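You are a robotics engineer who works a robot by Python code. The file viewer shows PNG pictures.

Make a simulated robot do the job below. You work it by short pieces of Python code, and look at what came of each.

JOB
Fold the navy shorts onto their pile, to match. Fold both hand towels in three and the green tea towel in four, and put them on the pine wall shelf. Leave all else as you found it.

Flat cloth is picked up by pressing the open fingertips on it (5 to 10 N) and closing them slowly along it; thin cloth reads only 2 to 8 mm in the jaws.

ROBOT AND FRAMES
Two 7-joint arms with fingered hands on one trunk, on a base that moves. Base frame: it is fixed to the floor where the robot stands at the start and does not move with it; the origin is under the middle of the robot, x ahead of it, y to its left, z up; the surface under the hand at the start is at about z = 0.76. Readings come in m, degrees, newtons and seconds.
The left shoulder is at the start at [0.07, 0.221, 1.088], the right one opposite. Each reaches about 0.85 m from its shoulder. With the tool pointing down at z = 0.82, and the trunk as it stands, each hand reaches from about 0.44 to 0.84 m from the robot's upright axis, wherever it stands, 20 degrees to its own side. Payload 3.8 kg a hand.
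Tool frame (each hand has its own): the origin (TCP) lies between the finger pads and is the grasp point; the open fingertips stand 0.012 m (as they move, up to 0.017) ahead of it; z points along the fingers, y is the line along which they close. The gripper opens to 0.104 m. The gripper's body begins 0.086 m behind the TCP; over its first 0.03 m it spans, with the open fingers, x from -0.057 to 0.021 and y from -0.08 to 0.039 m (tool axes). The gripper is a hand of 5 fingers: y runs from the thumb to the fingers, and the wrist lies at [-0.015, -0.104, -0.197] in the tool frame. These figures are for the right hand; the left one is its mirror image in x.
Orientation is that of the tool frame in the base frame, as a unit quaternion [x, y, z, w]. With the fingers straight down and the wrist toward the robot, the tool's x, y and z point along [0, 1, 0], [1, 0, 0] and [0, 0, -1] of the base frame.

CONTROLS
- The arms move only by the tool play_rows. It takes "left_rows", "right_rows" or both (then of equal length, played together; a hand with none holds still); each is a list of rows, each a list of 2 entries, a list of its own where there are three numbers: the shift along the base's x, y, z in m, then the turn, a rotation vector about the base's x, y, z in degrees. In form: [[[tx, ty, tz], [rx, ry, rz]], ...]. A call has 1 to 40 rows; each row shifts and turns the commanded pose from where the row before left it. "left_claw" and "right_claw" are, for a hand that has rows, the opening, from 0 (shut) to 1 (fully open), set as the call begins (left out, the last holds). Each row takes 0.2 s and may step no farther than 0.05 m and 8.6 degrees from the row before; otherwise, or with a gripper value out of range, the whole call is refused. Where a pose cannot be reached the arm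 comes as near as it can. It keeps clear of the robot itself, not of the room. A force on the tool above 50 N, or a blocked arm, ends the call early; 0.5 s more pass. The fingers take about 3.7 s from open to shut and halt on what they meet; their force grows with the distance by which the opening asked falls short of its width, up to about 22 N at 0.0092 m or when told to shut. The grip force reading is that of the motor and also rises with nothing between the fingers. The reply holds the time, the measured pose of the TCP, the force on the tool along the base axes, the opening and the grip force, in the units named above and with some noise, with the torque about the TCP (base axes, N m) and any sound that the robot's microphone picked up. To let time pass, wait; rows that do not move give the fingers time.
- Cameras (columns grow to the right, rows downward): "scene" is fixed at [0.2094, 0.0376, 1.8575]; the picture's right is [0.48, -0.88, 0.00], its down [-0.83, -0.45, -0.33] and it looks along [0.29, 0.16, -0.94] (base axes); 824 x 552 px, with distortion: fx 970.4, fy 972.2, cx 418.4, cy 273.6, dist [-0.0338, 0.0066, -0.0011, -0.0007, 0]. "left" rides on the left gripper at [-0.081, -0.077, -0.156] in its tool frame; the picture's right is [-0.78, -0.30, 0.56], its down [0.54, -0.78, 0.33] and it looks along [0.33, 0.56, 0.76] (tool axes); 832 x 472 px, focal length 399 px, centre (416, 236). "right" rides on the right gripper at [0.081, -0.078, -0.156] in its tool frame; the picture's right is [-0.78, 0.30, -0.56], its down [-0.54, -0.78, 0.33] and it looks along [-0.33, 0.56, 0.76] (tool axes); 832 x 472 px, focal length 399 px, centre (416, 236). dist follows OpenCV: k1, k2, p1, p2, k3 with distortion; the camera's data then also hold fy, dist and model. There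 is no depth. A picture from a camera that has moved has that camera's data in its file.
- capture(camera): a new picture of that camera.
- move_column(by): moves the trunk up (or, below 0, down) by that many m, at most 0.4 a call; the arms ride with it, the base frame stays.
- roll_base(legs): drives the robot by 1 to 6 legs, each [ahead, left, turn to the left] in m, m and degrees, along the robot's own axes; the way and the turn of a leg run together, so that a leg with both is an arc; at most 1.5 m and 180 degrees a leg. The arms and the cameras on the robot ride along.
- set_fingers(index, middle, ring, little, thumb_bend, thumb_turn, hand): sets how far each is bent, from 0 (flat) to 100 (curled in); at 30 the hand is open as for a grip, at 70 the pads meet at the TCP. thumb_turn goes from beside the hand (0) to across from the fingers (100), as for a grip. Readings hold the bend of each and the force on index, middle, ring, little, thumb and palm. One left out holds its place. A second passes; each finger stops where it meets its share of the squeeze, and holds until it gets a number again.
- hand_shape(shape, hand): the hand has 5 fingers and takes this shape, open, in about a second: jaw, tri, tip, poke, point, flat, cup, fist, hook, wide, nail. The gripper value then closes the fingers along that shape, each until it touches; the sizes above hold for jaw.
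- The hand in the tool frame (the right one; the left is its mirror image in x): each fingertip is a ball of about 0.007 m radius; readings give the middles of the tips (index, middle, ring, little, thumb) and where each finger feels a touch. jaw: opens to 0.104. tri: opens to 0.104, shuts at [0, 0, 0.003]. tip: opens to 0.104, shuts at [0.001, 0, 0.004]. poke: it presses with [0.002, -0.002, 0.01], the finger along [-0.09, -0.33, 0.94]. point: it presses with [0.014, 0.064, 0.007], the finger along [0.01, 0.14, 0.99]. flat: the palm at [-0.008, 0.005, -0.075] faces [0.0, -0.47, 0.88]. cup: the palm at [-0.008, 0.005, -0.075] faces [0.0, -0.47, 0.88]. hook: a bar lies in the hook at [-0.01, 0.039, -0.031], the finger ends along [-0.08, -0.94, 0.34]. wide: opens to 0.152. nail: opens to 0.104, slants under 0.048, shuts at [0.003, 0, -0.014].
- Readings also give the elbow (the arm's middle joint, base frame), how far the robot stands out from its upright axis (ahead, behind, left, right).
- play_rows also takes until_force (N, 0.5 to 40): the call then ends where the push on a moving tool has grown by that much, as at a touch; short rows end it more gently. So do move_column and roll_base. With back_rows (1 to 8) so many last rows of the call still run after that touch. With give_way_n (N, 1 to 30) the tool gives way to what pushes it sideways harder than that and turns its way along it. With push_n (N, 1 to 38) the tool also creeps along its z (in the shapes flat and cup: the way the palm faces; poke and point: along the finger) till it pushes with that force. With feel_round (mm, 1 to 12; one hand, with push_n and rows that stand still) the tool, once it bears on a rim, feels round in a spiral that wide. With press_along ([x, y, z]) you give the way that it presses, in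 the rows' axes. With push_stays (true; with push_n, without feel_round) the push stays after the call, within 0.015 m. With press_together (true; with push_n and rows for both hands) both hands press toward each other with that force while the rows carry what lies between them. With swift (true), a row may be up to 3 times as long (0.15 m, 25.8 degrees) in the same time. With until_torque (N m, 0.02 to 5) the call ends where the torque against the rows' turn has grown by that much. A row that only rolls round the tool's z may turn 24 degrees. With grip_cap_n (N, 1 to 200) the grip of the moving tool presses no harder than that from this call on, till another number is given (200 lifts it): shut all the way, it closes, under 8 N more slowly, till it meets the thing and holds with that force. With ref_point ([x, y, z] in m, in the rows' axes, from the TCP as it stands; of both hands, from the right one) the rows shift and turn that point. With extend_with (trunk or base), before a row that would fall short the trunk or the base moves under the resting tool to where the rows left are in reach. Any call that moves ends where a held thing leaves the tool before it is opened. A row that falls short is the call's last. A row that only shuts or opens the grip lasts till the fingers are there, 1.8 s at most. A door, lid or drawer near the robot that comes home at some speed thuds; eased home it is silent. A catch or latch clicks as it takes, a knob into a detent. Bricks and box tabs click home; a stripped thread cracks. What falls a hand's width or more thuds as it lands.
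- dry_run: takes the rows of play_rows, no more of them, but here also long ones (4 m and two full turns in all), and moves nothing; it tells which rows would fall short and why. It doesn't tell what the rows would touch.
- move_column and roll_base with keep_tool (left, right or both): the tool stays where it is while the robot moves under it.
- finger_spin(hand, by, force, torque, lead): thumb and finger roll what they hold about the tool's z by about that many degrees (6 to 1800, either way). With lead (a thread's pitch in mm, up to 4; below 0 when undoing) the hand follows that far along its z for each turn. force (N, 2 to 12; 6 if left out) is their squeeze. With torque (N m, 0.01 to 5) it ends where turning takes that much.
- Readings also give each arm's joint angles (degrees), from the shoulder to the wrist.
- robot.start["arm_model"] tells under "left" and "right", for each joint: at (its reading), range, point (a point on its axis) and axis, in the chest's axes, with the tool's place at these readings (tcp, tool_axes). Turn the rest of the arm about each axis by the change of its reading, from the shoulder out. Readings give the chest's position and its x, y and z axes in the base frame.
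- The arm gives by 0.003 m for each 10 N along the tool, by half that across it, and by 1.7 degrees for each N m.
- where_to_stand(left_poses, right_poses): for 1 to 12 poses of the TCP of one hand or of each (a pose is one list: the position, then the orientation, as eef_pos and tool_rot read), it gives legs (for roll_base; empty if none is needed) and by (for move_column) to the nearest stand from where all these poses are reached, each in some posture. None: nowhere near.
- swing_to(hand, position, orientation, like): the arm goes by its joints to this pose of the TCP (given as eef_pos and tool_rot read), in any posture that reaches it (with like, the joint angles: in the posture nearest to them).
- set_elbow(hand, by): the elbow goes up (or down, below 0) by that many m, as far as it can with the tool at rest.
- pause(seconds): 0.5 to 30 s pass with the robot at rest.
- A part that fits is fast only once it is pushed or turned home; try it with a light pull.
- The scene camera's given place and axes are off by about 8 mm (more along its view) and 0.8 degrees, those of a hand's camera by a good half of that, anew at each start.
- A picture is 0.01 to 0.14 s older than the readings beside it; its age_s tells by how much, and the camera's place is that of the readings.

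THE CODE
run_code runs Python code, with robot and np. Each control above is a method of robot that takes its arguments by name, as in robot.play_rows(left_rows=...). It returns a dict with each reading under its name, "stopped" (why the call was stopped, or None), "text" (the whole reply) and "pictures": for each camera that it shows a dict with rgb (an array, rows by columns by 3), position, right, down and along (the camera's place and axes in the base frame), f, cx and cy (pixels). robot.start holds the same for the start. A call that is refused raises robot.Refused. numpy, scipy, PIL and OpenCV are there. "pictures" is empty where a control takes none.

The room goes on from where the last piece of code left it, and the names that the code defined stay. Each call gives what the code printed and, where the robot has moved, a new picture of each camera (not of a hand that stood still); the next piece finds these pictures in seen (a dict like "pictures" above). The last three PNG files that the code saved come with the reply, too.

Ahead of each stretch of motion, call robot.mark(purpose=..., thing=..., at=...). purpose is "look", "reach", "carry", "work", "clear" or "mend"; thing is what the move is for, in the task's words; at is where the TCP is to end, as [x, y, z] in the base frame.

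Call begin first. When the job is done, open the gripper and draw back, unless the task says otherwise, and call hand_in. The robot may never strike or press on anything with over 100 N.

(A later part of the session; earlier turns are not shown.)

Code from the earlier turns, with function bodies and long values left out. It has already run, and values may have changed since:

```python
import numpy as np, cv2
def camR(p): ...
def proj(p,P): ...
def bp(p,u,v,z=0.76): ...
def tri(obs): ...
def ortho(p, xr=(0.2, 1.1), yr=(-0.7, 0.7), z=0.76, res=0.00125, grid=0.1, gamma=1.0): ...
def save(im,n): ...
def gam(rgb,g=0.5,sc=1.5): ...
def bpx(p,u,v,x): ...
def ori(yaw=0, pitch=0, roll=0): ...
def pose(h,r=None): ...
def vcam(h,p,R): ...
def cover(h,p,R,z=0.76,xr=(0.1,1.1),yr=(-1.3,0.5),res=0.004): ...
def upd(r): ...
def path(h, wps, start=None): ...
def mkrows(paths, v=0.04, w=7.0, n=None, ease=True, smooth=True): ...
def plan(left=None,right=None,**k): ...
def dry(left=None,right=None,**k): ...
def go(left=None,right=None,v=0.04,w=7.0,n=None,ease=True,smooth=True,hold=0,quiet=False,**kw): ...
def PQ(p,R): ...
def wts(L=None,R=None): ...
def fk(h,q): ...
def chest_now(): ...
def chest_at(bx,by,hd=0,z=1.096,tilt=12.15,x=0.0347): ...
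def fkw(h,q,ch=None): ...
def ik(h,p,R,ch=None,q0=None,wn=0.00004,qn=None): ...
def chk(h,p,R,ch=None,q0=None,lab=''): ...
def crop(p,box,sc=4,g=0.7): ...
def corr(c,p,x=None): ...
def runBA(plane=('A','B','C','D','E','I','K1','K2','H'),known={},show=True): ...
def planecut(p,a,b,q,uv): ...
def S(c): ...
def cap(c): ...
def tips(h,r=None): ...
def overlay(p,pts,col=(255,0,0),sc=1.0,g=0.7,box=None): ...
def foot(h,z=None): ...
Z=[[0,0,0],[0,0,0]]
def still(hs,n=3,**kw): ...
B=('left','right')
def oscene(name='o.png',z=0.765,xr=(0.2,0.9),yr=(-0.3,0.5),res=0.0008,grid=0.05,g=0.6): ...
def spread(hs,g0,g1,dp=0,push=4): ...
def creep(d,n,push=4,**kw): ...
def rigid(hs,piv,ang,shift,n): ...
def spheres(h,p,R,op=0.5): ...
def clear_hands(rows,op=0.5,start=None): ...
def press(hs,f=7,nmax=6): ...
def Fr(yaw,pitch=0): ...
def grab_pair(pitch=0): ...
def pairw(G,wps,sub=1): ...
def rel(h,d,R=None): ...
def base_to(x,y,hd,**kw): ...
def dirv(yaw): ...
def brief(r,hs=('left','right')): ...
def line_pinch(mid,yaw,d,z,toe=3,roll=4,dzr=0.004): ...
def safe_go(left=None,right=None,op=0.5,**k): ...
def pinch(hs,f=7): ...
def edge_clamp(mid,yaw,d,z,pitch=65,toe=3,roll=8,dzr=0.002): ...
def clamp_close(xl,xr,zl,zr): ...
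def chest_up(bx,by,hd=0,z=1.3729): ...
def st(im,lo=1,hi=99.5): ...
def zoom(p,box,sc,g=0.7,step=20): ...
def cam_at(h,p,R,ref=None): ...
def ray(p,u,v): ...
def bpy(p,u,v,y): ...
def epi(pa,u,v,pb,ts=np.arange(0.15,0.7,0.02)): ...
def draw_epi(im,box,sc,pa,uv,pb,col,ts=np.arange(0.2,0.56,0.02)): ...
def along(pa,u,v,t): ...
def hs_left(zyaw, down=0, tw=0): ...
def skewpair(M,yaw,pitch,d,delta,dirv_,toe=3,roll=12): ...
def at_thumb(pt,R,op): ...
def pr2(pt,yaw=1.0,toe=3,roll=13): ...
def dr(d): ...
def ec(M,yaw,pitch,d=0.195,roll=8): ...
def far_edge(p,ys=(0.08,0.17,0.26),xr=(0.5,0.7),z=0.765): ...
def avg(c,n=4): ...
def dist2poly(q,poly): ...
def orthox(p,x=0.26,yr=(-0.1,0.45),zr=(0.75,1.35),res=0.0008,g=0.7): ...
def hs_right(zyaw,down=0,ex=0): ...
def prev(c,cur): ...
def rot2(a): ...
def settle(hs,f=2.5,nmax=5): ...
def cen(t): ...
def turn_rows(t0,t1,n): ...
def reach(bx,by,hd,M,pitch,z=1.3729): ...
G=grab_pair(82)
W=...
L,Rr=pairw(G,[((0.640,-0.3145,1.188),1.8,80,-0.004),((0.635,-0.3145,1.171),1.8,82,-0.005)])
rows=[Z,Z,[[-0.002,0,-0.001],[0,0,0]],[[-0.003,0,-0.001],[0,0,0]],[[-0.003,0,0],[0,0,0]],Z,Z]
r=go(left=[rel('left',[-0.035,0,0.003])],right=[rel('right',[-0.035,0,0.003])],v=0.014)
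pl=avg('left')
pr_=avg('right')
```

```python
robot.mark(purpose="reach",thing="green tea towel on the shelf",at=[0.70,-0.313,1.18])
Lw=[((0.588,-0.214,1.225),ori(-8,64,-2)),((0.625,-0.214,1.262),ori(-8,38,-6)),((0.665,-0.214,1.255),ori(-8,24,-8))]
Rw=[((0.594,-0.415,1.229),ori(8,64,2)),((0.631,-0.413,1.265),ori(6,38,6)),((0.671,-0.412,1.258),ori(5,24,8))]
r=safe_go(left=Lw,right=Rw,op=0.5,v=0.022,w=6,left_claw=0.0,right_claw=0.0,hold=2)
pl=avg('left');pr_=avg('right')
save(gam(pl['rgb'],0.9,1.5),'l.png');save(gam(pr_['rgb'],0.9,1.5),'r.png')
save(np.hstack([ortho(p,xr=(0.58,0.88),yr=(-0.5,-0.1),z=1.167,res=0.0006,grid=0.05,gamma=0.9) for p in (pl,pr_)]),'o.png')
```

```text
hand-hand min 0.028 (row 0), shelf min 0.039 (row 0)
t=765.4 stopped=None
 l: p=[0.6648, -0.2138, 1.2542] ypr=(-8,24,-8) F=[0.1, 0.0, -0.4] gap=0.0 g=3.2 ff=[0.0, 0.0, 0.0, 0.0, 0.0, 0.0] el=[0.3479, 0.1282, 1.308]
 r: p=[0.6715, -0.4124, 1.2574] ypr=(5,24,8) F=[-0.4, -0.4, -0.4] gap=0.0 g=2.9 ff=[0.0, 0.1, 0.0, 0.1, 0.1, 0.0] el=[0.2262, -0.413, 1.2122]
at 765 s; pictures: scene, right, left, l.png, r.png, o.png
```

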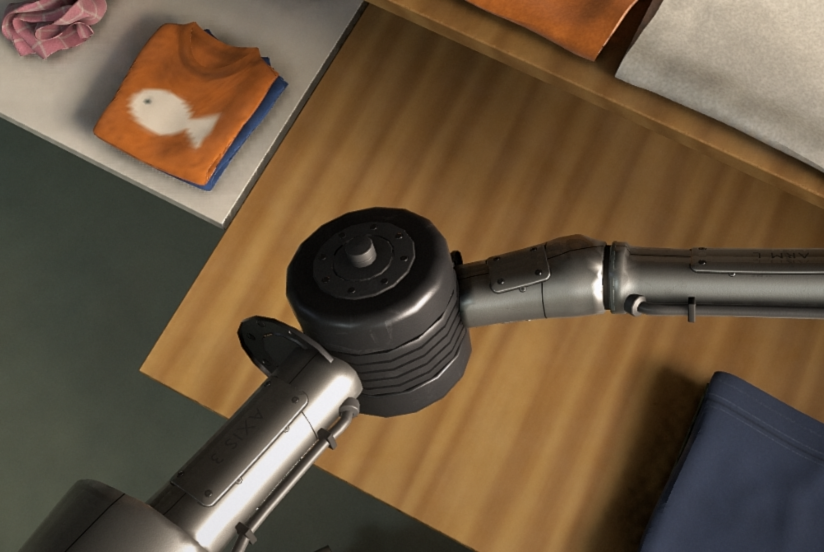

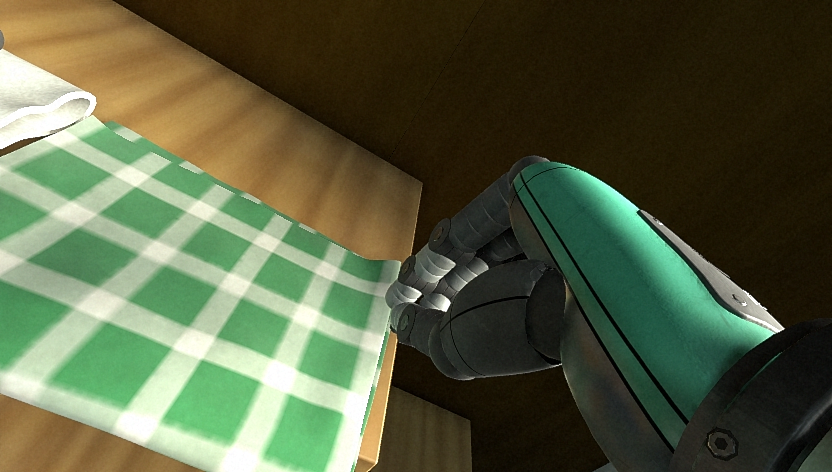

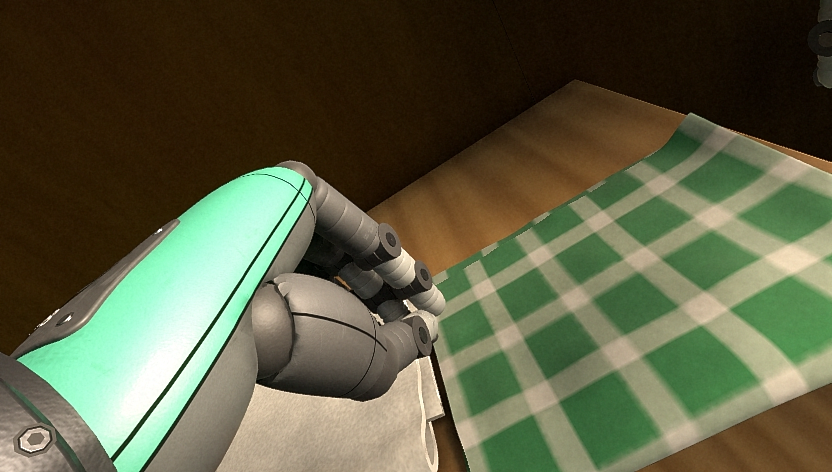

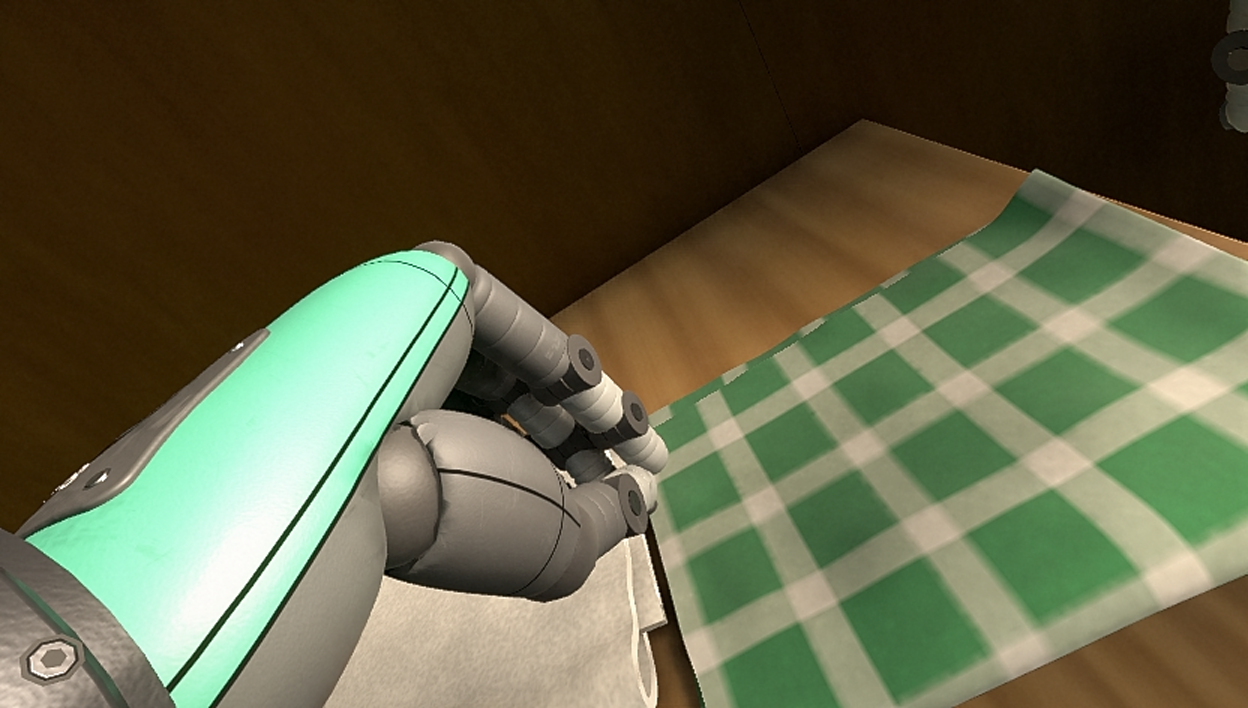

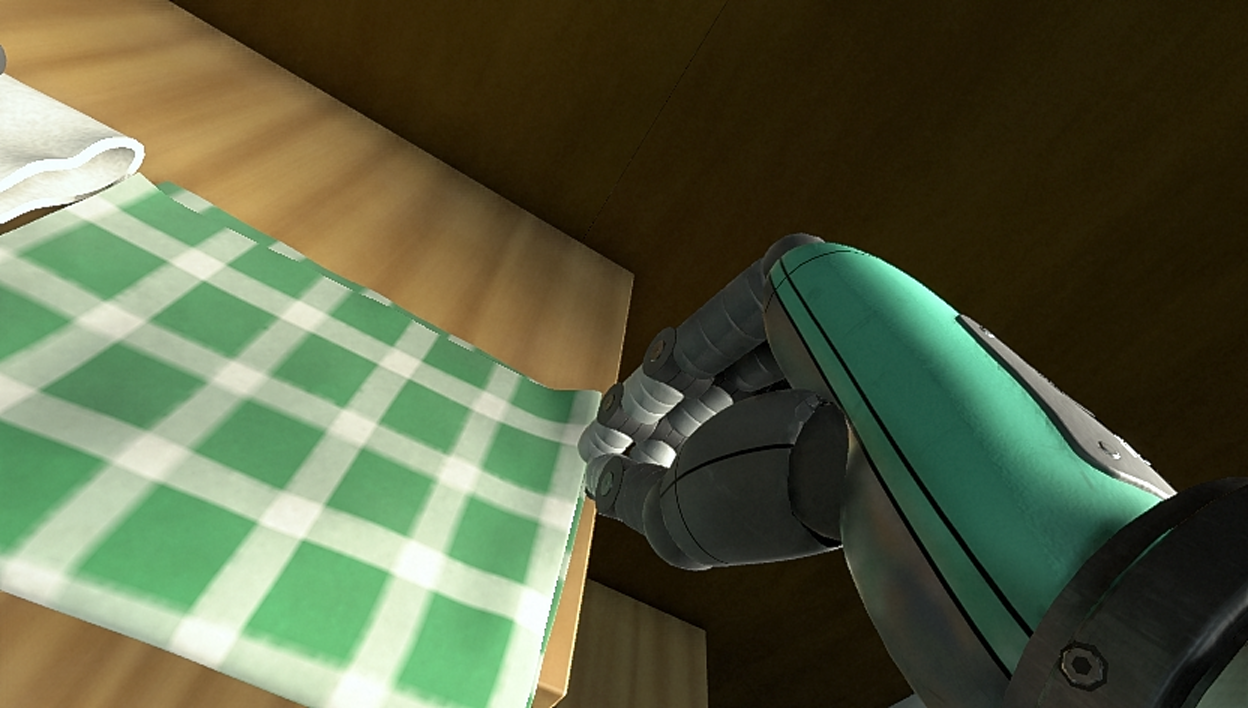

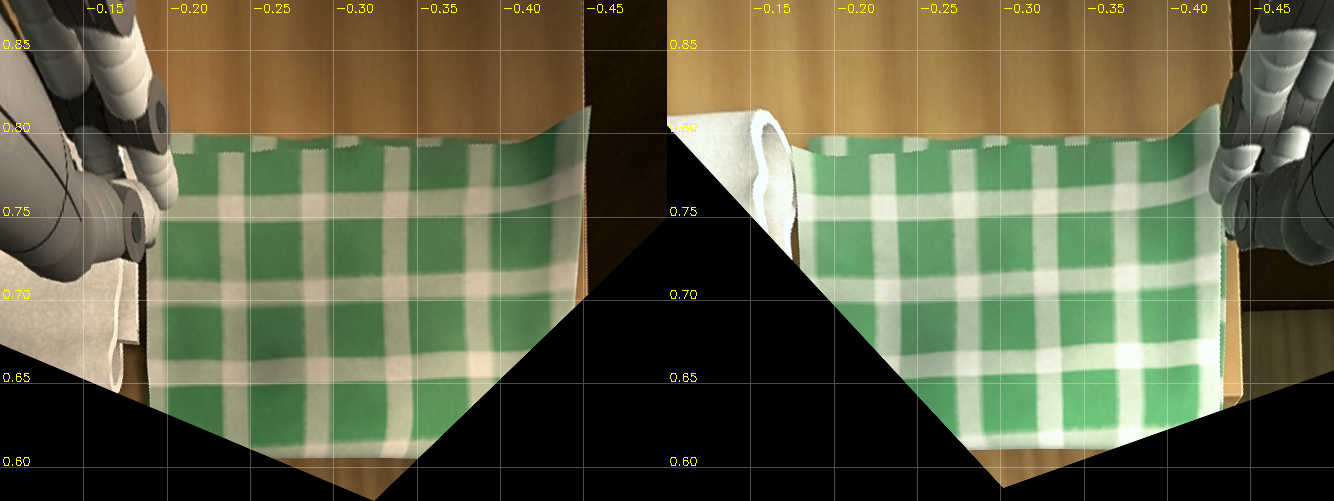

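```python
print('corner',tri([(pl,690,113),(pr_,401,261)]))
print('mid far',tri([(pl,600,221),(pr_,267,241)]), tri([(pl,622,352),(pr_,135,217)]))
for P,pt in (((0.772,-0.414,1.18),40),((0.765,-0.41,1.18),35),((0.765,-0.405,1.178),28)):
    print(P,robot.dry_run(**plan(right=[(P,ori(0,pt,6))]))['text'].split('\n')[0][:160])
for P,pt in (((0.76,-0.222,1.178),28),((0.75,-0.222,1.178),25)):
    print(P,robot.dry_run(**plan(left=[(P,ori(-12,pt,-8))]))['text'].split('\n')[0][:160])
```

```text
corner (array([ 0.76038799, -0.41672021,  1.20817732]), [array([-0.9, -1.3]), array([-0.7,  1.3])])
mid far (array([ 0.73406069, -0.3301045 ,  1.18897   ]), [array([-1.1, -1.6]), array([-1. ,  1.7])]) (array([ 0.63238582, -0.2893567 ,  1.24024113]), [array([-12.8, -49.7]), array([-51.9,  31.8])])
(0.772, -0.414, 1.18) every row is in reach
(0.765, -0.41, 1.18) every row is in reach
(0.765, -0.405, 1.178) every row is in reach
(0.76, -0.222, 1.178) every row is in reach
(0.75, -0.222, 1.178) every row is in reach
at 765 s; pictures: scene
```

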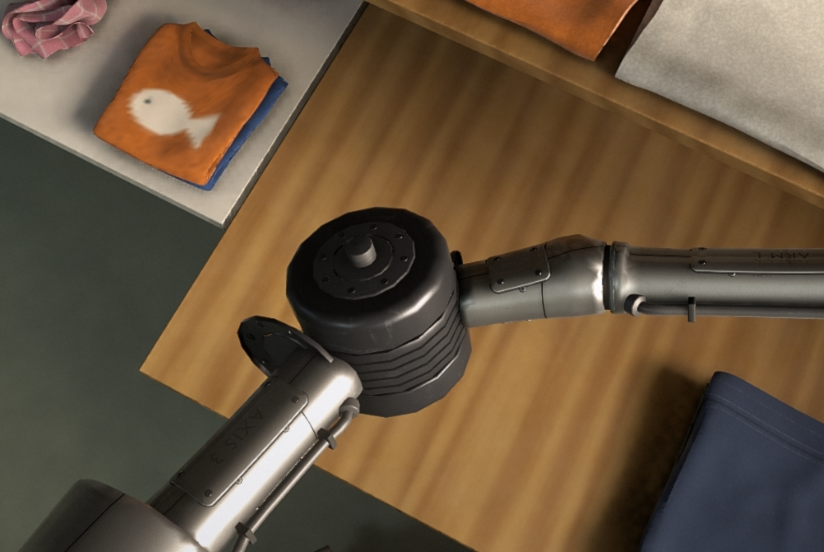

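```python
robot.mark(purpose="work",thing="green tea towel: press its corner flat",at=[0.778,-0.415,1.178])
Lw=[((0.69,-0.22,1.22),ori(-11,27,-8)),((0.70,-0.222,1.184),ori(-12,28,-8))]
Rw=[((0.762,-0.414,1.225),ori(2,36,6)),((0.779,-0.415,1.186),ori(0,38,5))]
r=safe_go(left=Lw,right=Rw,op=0,v=0.02,w=5)
r=settle(B,3.5)
```

```text
hand-hand min 0.041 (row 0), shelf min 0.010 (row 7)
t=767.5 stopped=None
 l: p=[0.7, -0.2218, 1.1841] ypr=(-12,28,-8) F=[-0.2, -0.1, 0.4] gap=0.0 g=3.2 ff=[0.0, 0.1, 0.0, 0.0, 0.0, 0.0] el=[0.34, 0.1199, 1.2831]
 r: p=[0.7784, -0.415, 1.1863] ypr=(0,38,5) F=[-0.3, -0.6, -0.1] gap=0.0 g=22.0 ff=[0.0, 0.0, 0.0, 0.0, 0.1, 0.0] el=[0.2571, -0.371, 1.2229]
t=771.4 stopped=None
 l: p=[0.6989, -0.2214, 1.1733] ypr=(-12,28,-8) F=[0.3, -0.6, 3.0] gap=0.0 g=22.5 ff=[0.0, 0.0, 0.0, 0.1, 0.0, 0.1] el=[0.3389, 0.1189, 1.278]
 r: p=[0.7777, -0.4151, 1.1765] ypr=(0,38,5) F=[-0.8, -0.2, 4.0] gap=0.0 g=21.8 ff=[0.0, 0.1, 0.0, 0.1, 0.0, 0.1] el=[0.2562, -0.37, 1.22]
at 772 s; pictures: scene, right, left
```

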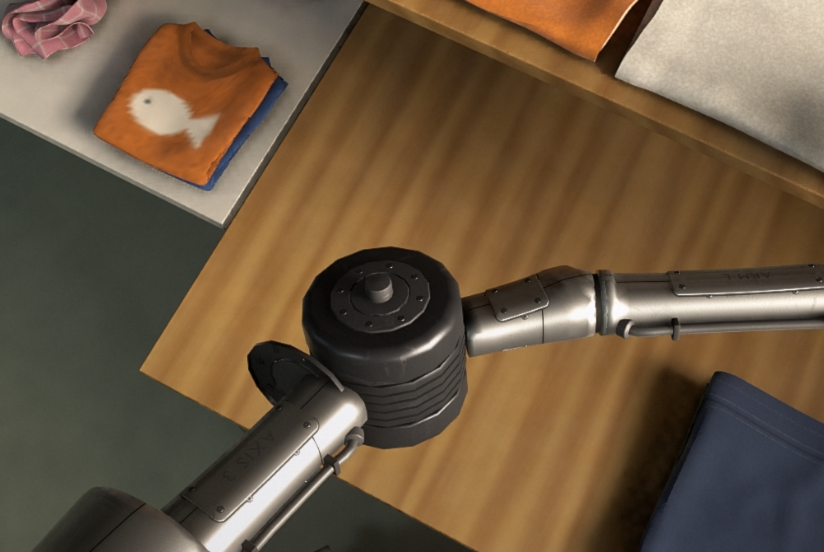

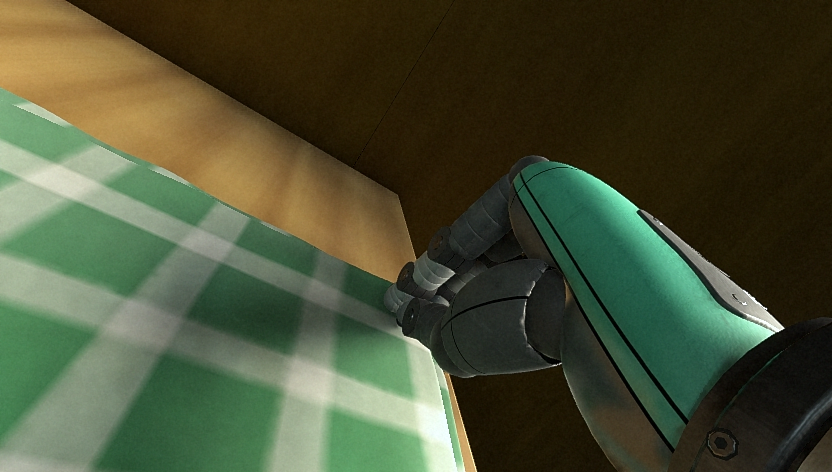

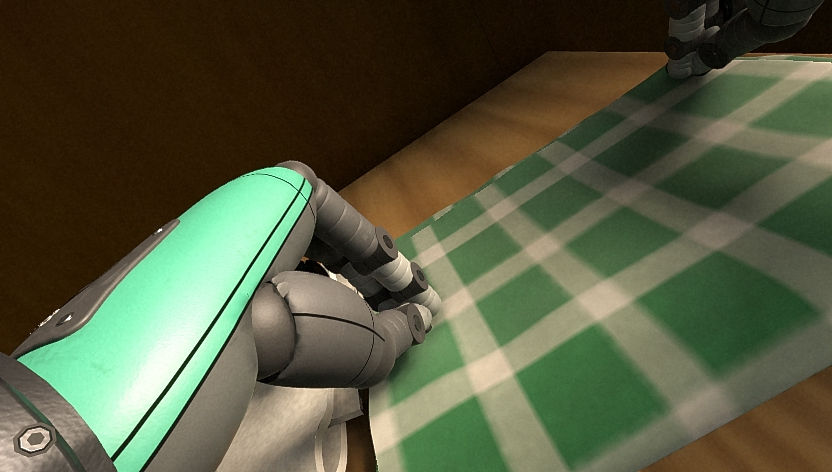

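```python
print(tips('left').round(3))
robot.mark(purpose="work",thing="green tea towel: slide it fully onto the shelf",at=[0.757,-0.315,1.175])
r=safe_go(right=[((0.774,-0.414,1.197),ori(0,37,5)),((0.725,-0.407,1.198),ori(3,30,7)),((0.705,-0.404,1.181),ori(4,28,8))],op=0,v=0.018,w=5)
r=settle(B,2.5)
w=np.r_[0.5,np.ones(7),0.5]; w/=w.sum(); wy=np.array([1,2,1,0,0,0,0,0,0])/4
rows=[[[0.055*a,-0.002*b+0.001*a,0],[0,0,0]] for a,b in zip(w,wy)]
print(robot.dry_run(left_rows=rows,right_rows=rows)['text'].split('\n')[0])
r=upd(robot.play_rows(left_rows=rows,right_rows=rows,push_n=2.5,press_along=[0,0,-1])); brief(r)
pl=avg('left');pr_=avg('right')
save(np.hstack([ortho(p,xr=(0.58,0.92),yr=(-0.5,-0.1),z=1.167,res=0.0006,grid=0.05,gamma=0.9) for p in (pl,pr_)]),'o.png')
```

```text
[[ 0.706 -0.227  1.172]
 [ 0.705 -0.212  1.17 ]
 [ 0.706 -0.196  1.168]
 [ 0.703 -0.179  1.179]
 [ 0.7   -0.219  1.172]]
hand-hand min 0.032 (row 6), shelf min -0.001 (row 0)
t=773.4 stopped=None
 r: p=[0.7053, -0.4038, 1.1783] ypr=(4,28,8) F=[-0.5, -0.4, -0.2] gap=0.0 g=18.0 ff=[0.0, 0.0, 0.0, 0.0, 0.0, 0.1] el=[0.2181, -0.3921, 1.188]
t=774.6 stopped=None
 l: p=[0.6988, -0.2214, 1.1735] ypr=(-12,28,-8) F=[0.5, -0.3, 2.4] gap=0.0 g=22.3 ff=[0.1, 0.0, 0.0, 0.0, 0.0, 0.0] el=[0.3379, 0.1191, 1.278]
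 r: p=[0.705, -0.4034, 1.1777] ypr=(4,28,8) F=[-0.5, 0.0, 2.9] gap=0.0 g=22.3 ff=[0.1, 0.0, 0.1, 0.1, 0.1, 0.0] el=[0.218, -0.3921, 1.187]
every row is in reach
t=777.1 stopped=None
 l: p=[0.7542, -0.223, 1.1707] ypr=(-12,28,-8) F=[-0.8, -0.4, 1.3] gap=0.0 g=21.9 ff=[0.1, 0.1, 0.0, 0.0, 0.0, 0.0] el=[0.332, 0.064, 1.3069]
 r: p=[0.7604, -0.4052, 1.1782] ypr=(4,28,8) F=[-1.5, -0.5, 2.4] gap=0.0 g=21.7 ff=[0.1, 0.1, 0.0, 0.0, 0.1, 0.0] el=[0.263, -0.3781, 1.2371]
at 780 s; pictures: scene, right, left, o.png
```

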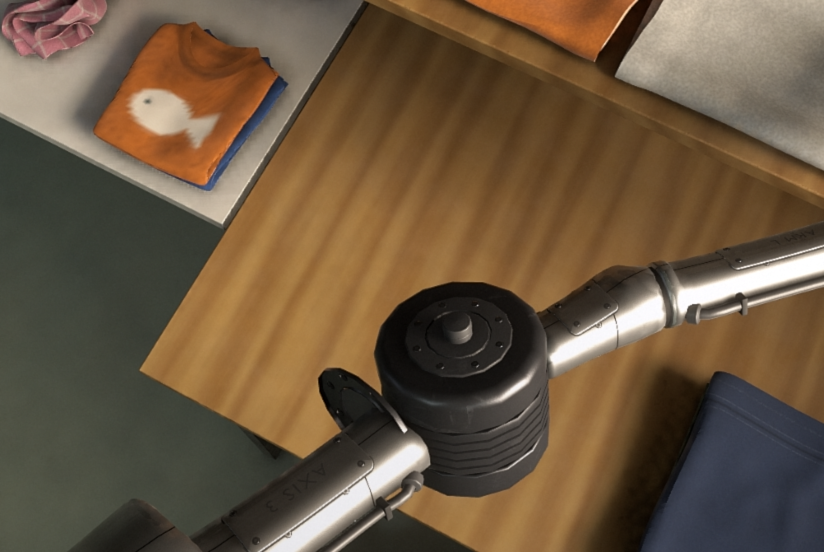

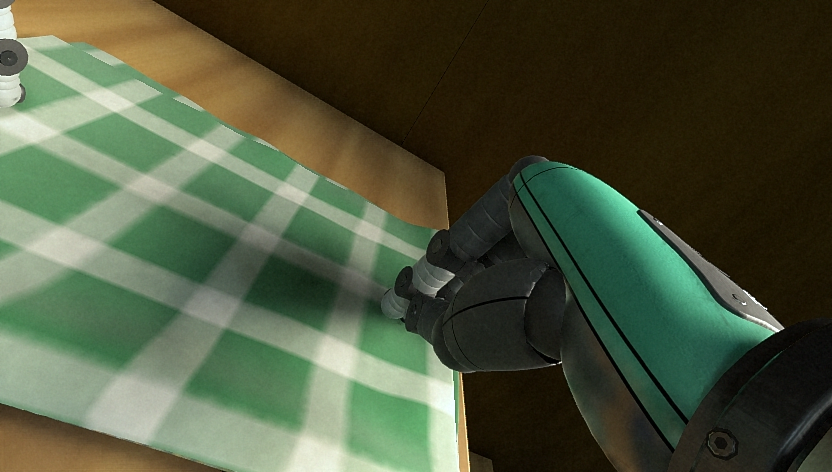

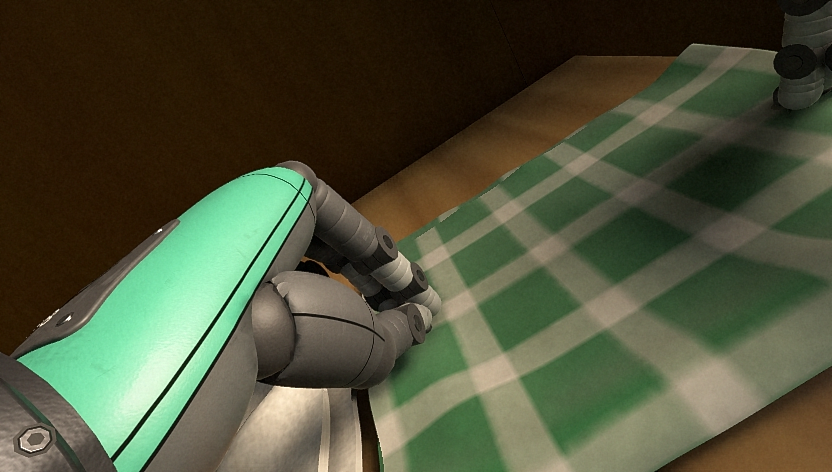

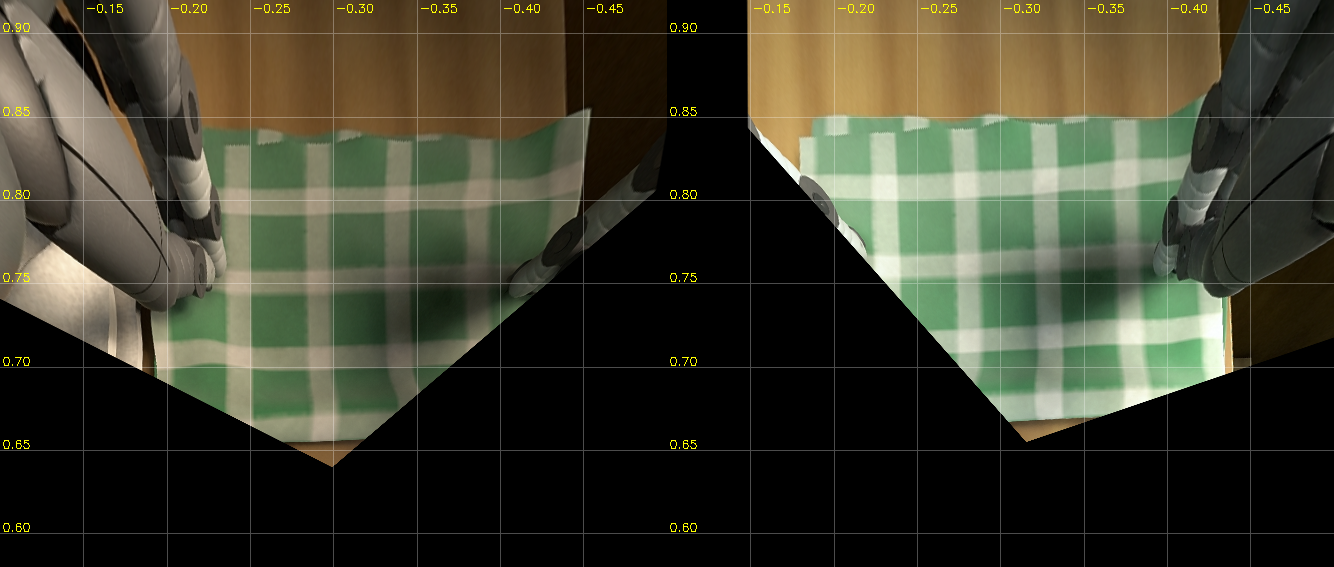

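```python
robot.mark(purpose="clear",thing="green tea towel",at=[0.62,-0.30,1.34])
Lw=[((0.750,-0.222,1.205),ori(-12,28,-8)),((0.70,-0.20,1.29),ori(-10,22,-6)),((0.625,-0.17,1.34),ori(-8,18,-4))]
Rw=[((0.756,-0.405,1.21),ori(4,28,8)),((0.705,-0.415,1.29),ori(4,22,6)),((0.63,-0.425,1.34),ori(4,18,4))]
r=go(left=Lw[:1],right=Rw[:1],n=3,quiet=True)
r=safe_go(left=Lw[1:],right=Rw[1:],op=0.6,v=0.025,w=5,left_claw=0.8,right_claw=0.8,hold=2)
pl=avg('left',6);pr_=avg('right',6)
save(gam(pl['rgb'],0.9,1.5),'l.png');save(gam(pr_['rgb'],0.9,1.5),'r.png')
save(np.hstack([ortho(p,xr=(0.6,0.92),yr=(-0.5,-0.05),z=1.165,res=0.0007,grid=0.05,gamma=0.9) for p in (pl,pr_)]),'o.png')
```

```text
hand-hand min 0.036 (row 0), shelf min 0.029 (row 0)
t=783.7 stopped=None
 l: p=[0.6253, -0.1709, 1.3399] ypr=(-8,18,-4) F=[-0.3, -0.4, -0.3] gap=0.0824 g=0.1 ff=[0.0, 0.1, 0.0, 0.0, 0.1, 0.0] el=[0.358, 0.171, 1.4001]
 r: p=[0.6308, -0.4245, 1.34] ypr=(4,18,4) F=[-0.2, -0.2, 0.1] gap=0.0819 g=0.1 ff=[0.0, 0.1, 0.0, 0.0, 0.0, 0.0] el=[0.244, -0.4319, 1.2591]
at 784 s; pictures: scene, right, left, l.png, r.png, o.png
```

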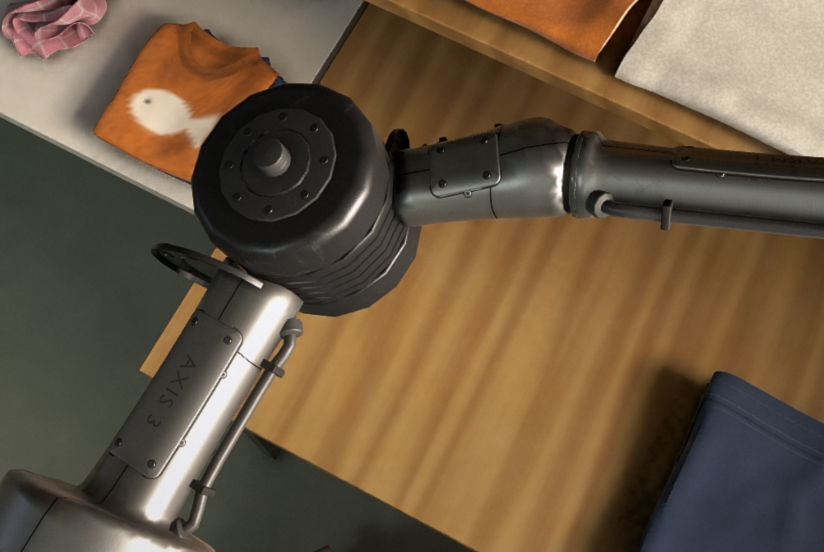

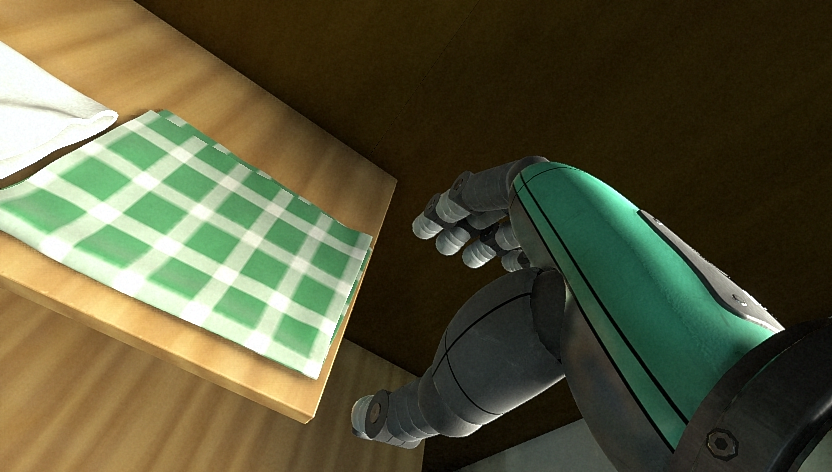

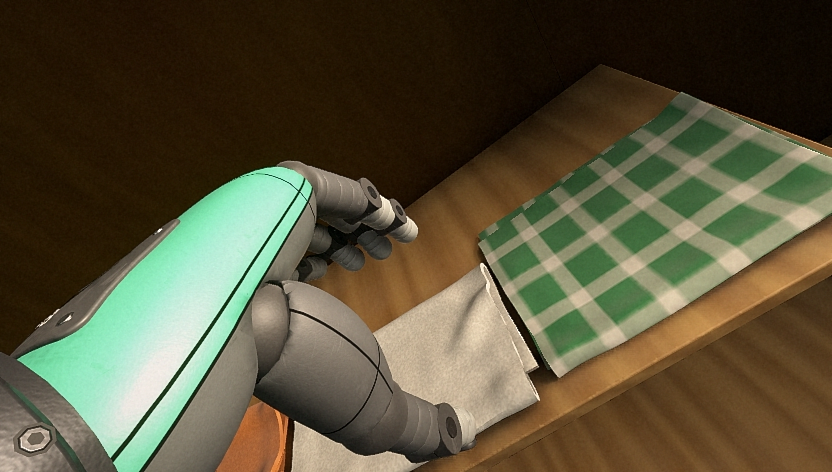

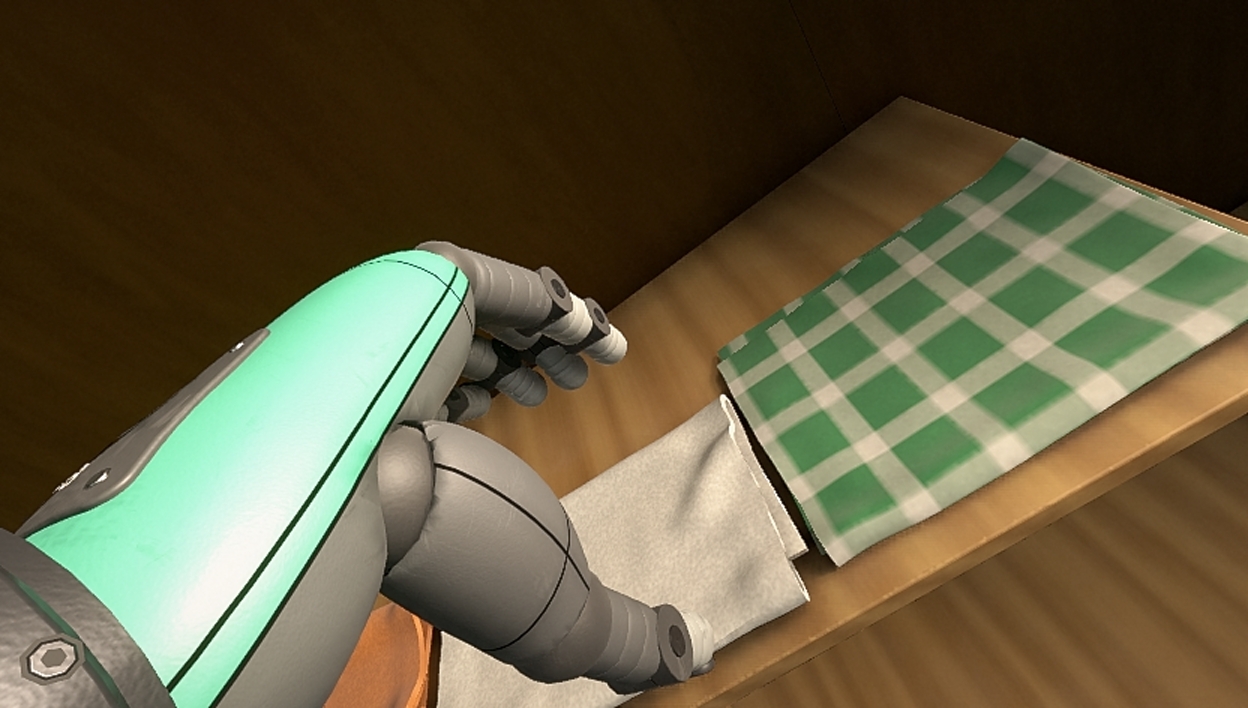

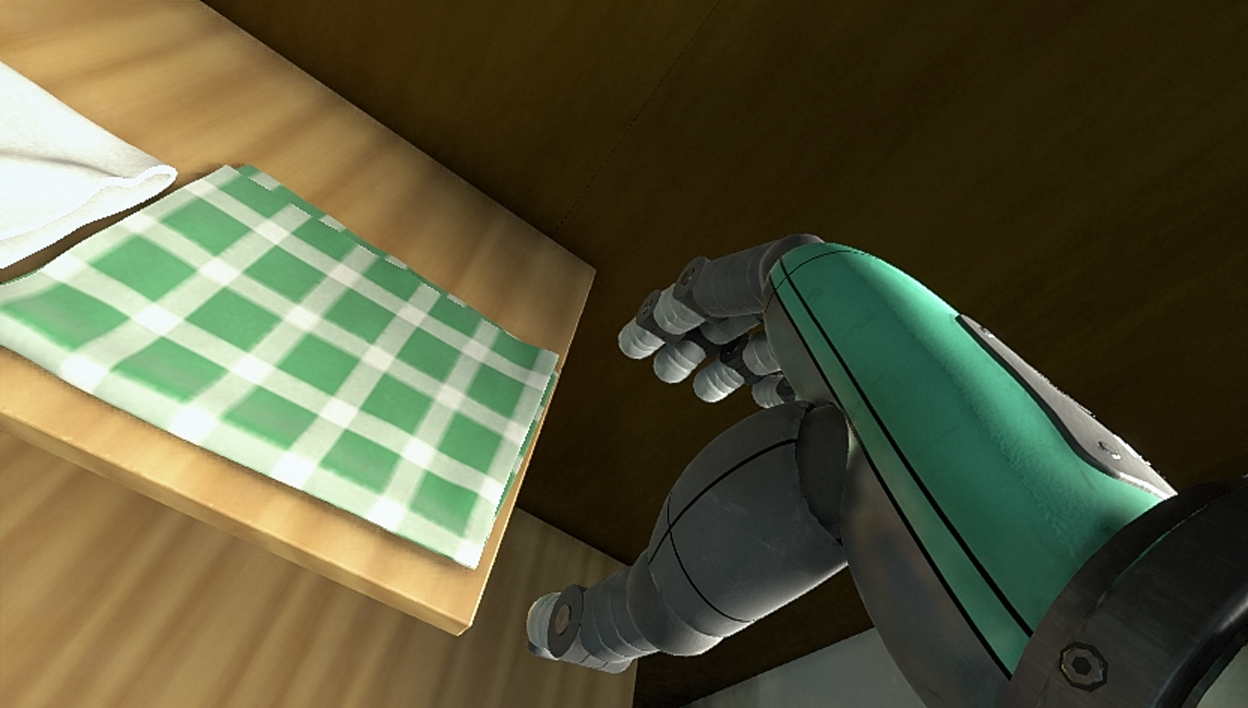

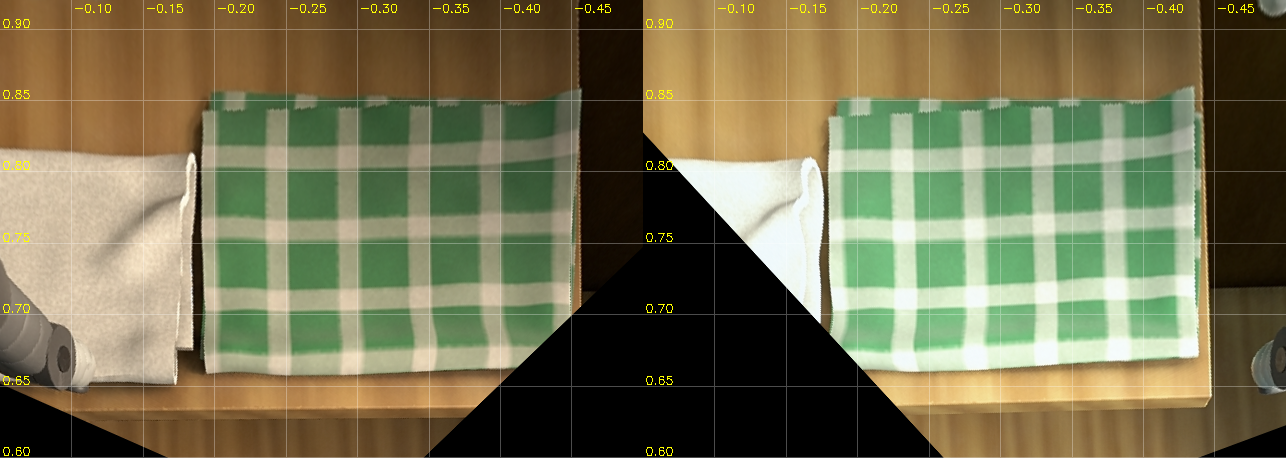

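```python
robot.mark(purpose="clear",thing="hands clear of the shelf",at=[0.36,-0.2,1.34])
r=base_to(-0.24,0.03,0)
pl=avg('left',6);pr_=avg('right',6);ps=avg('scene',4)
s0=robot.start['pictures']['scene']['rgb']
save(np.vstack([gam(s0,0.8,1),gam(ps['rgb'],0.8,1)]),'s.png')
save(gam(pl['rgb'],0.75,1.5),'l.png');save(gam(pr_['rgb'],0.75,1.5),'r.png')
```

```text
t=786.3 stopped=None
 l: p=[0.3555, -0.0295, 1.3404] ypr=(-2,18,-4) F=[-0.4, -0.8, 0.1] gap=0.0824 g=0.0 ff=[0.1, 0.0, 0.1, 0.0, 0.0, 0.0] el=[0.0581, 0.2859, 1.4001]
 r: p=[0.3853, -0.2818, 1.3414] ypr=(10,18,4) F=[-0.4, 0.2, 0.1] gap=0.0819 g=0.0 ff=[0.1, 0.1, 0.1, 0.0, 0.0, 0.1] el=[0.002, -0.326, 1.2589]
base [-0.2396, 0.0322, 0.3] [0.69, 0.38, 0.33, 0.42]
at 786 s; pictures: scene, right, left, s.png, l.png, r.png
```

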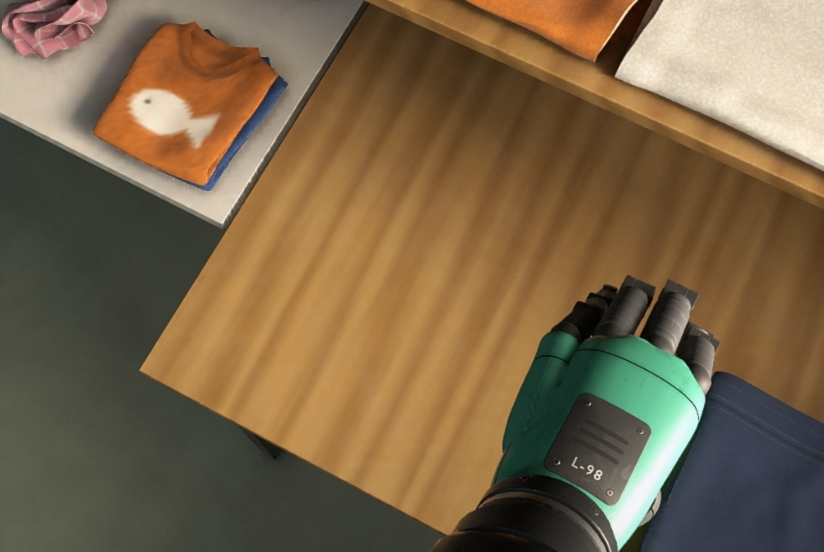

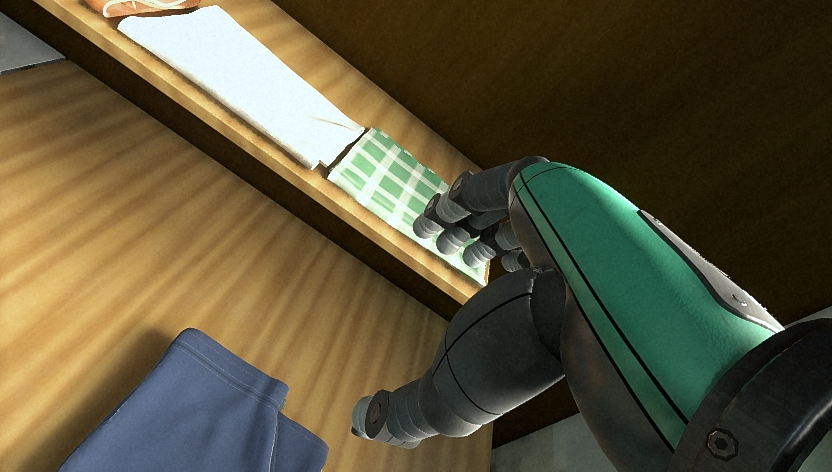

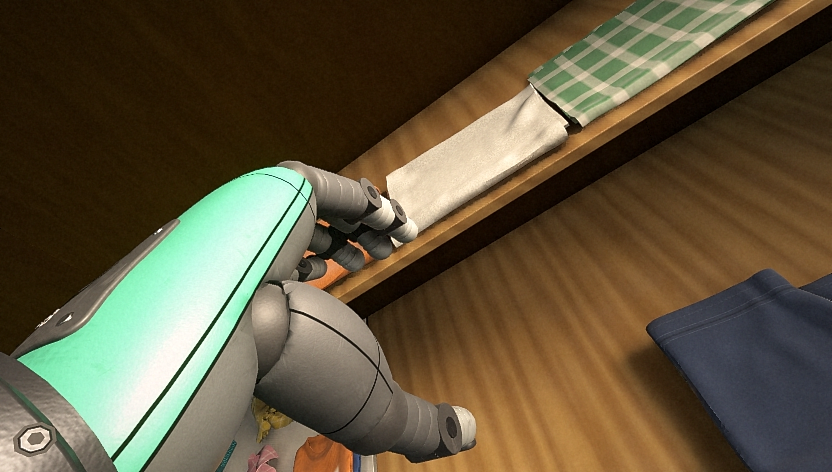

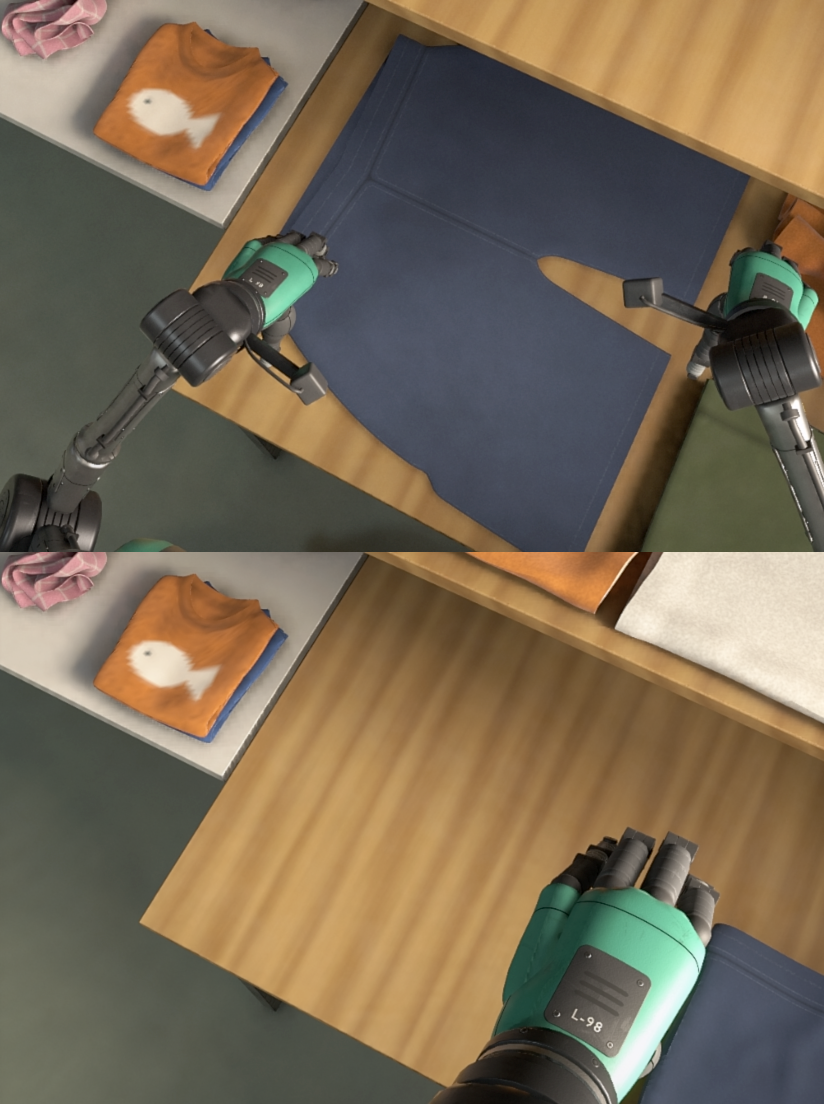

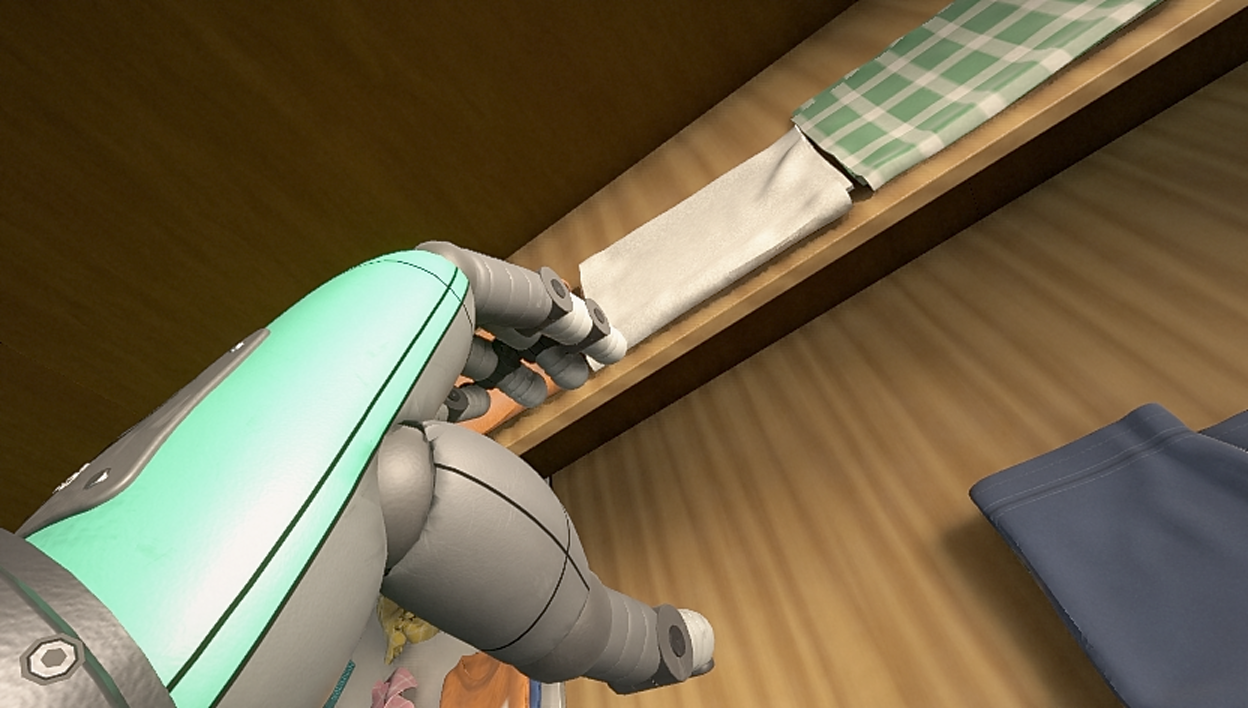

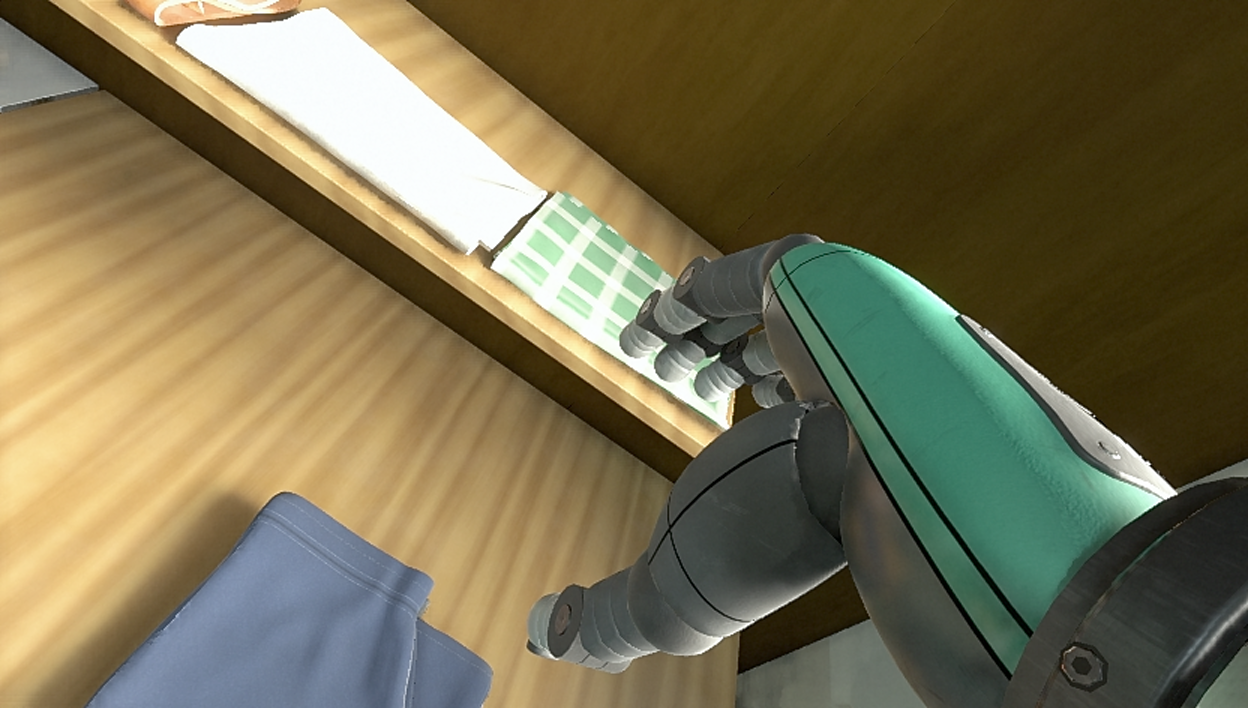

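Request:
hand_in()

```text
Handed in.
```

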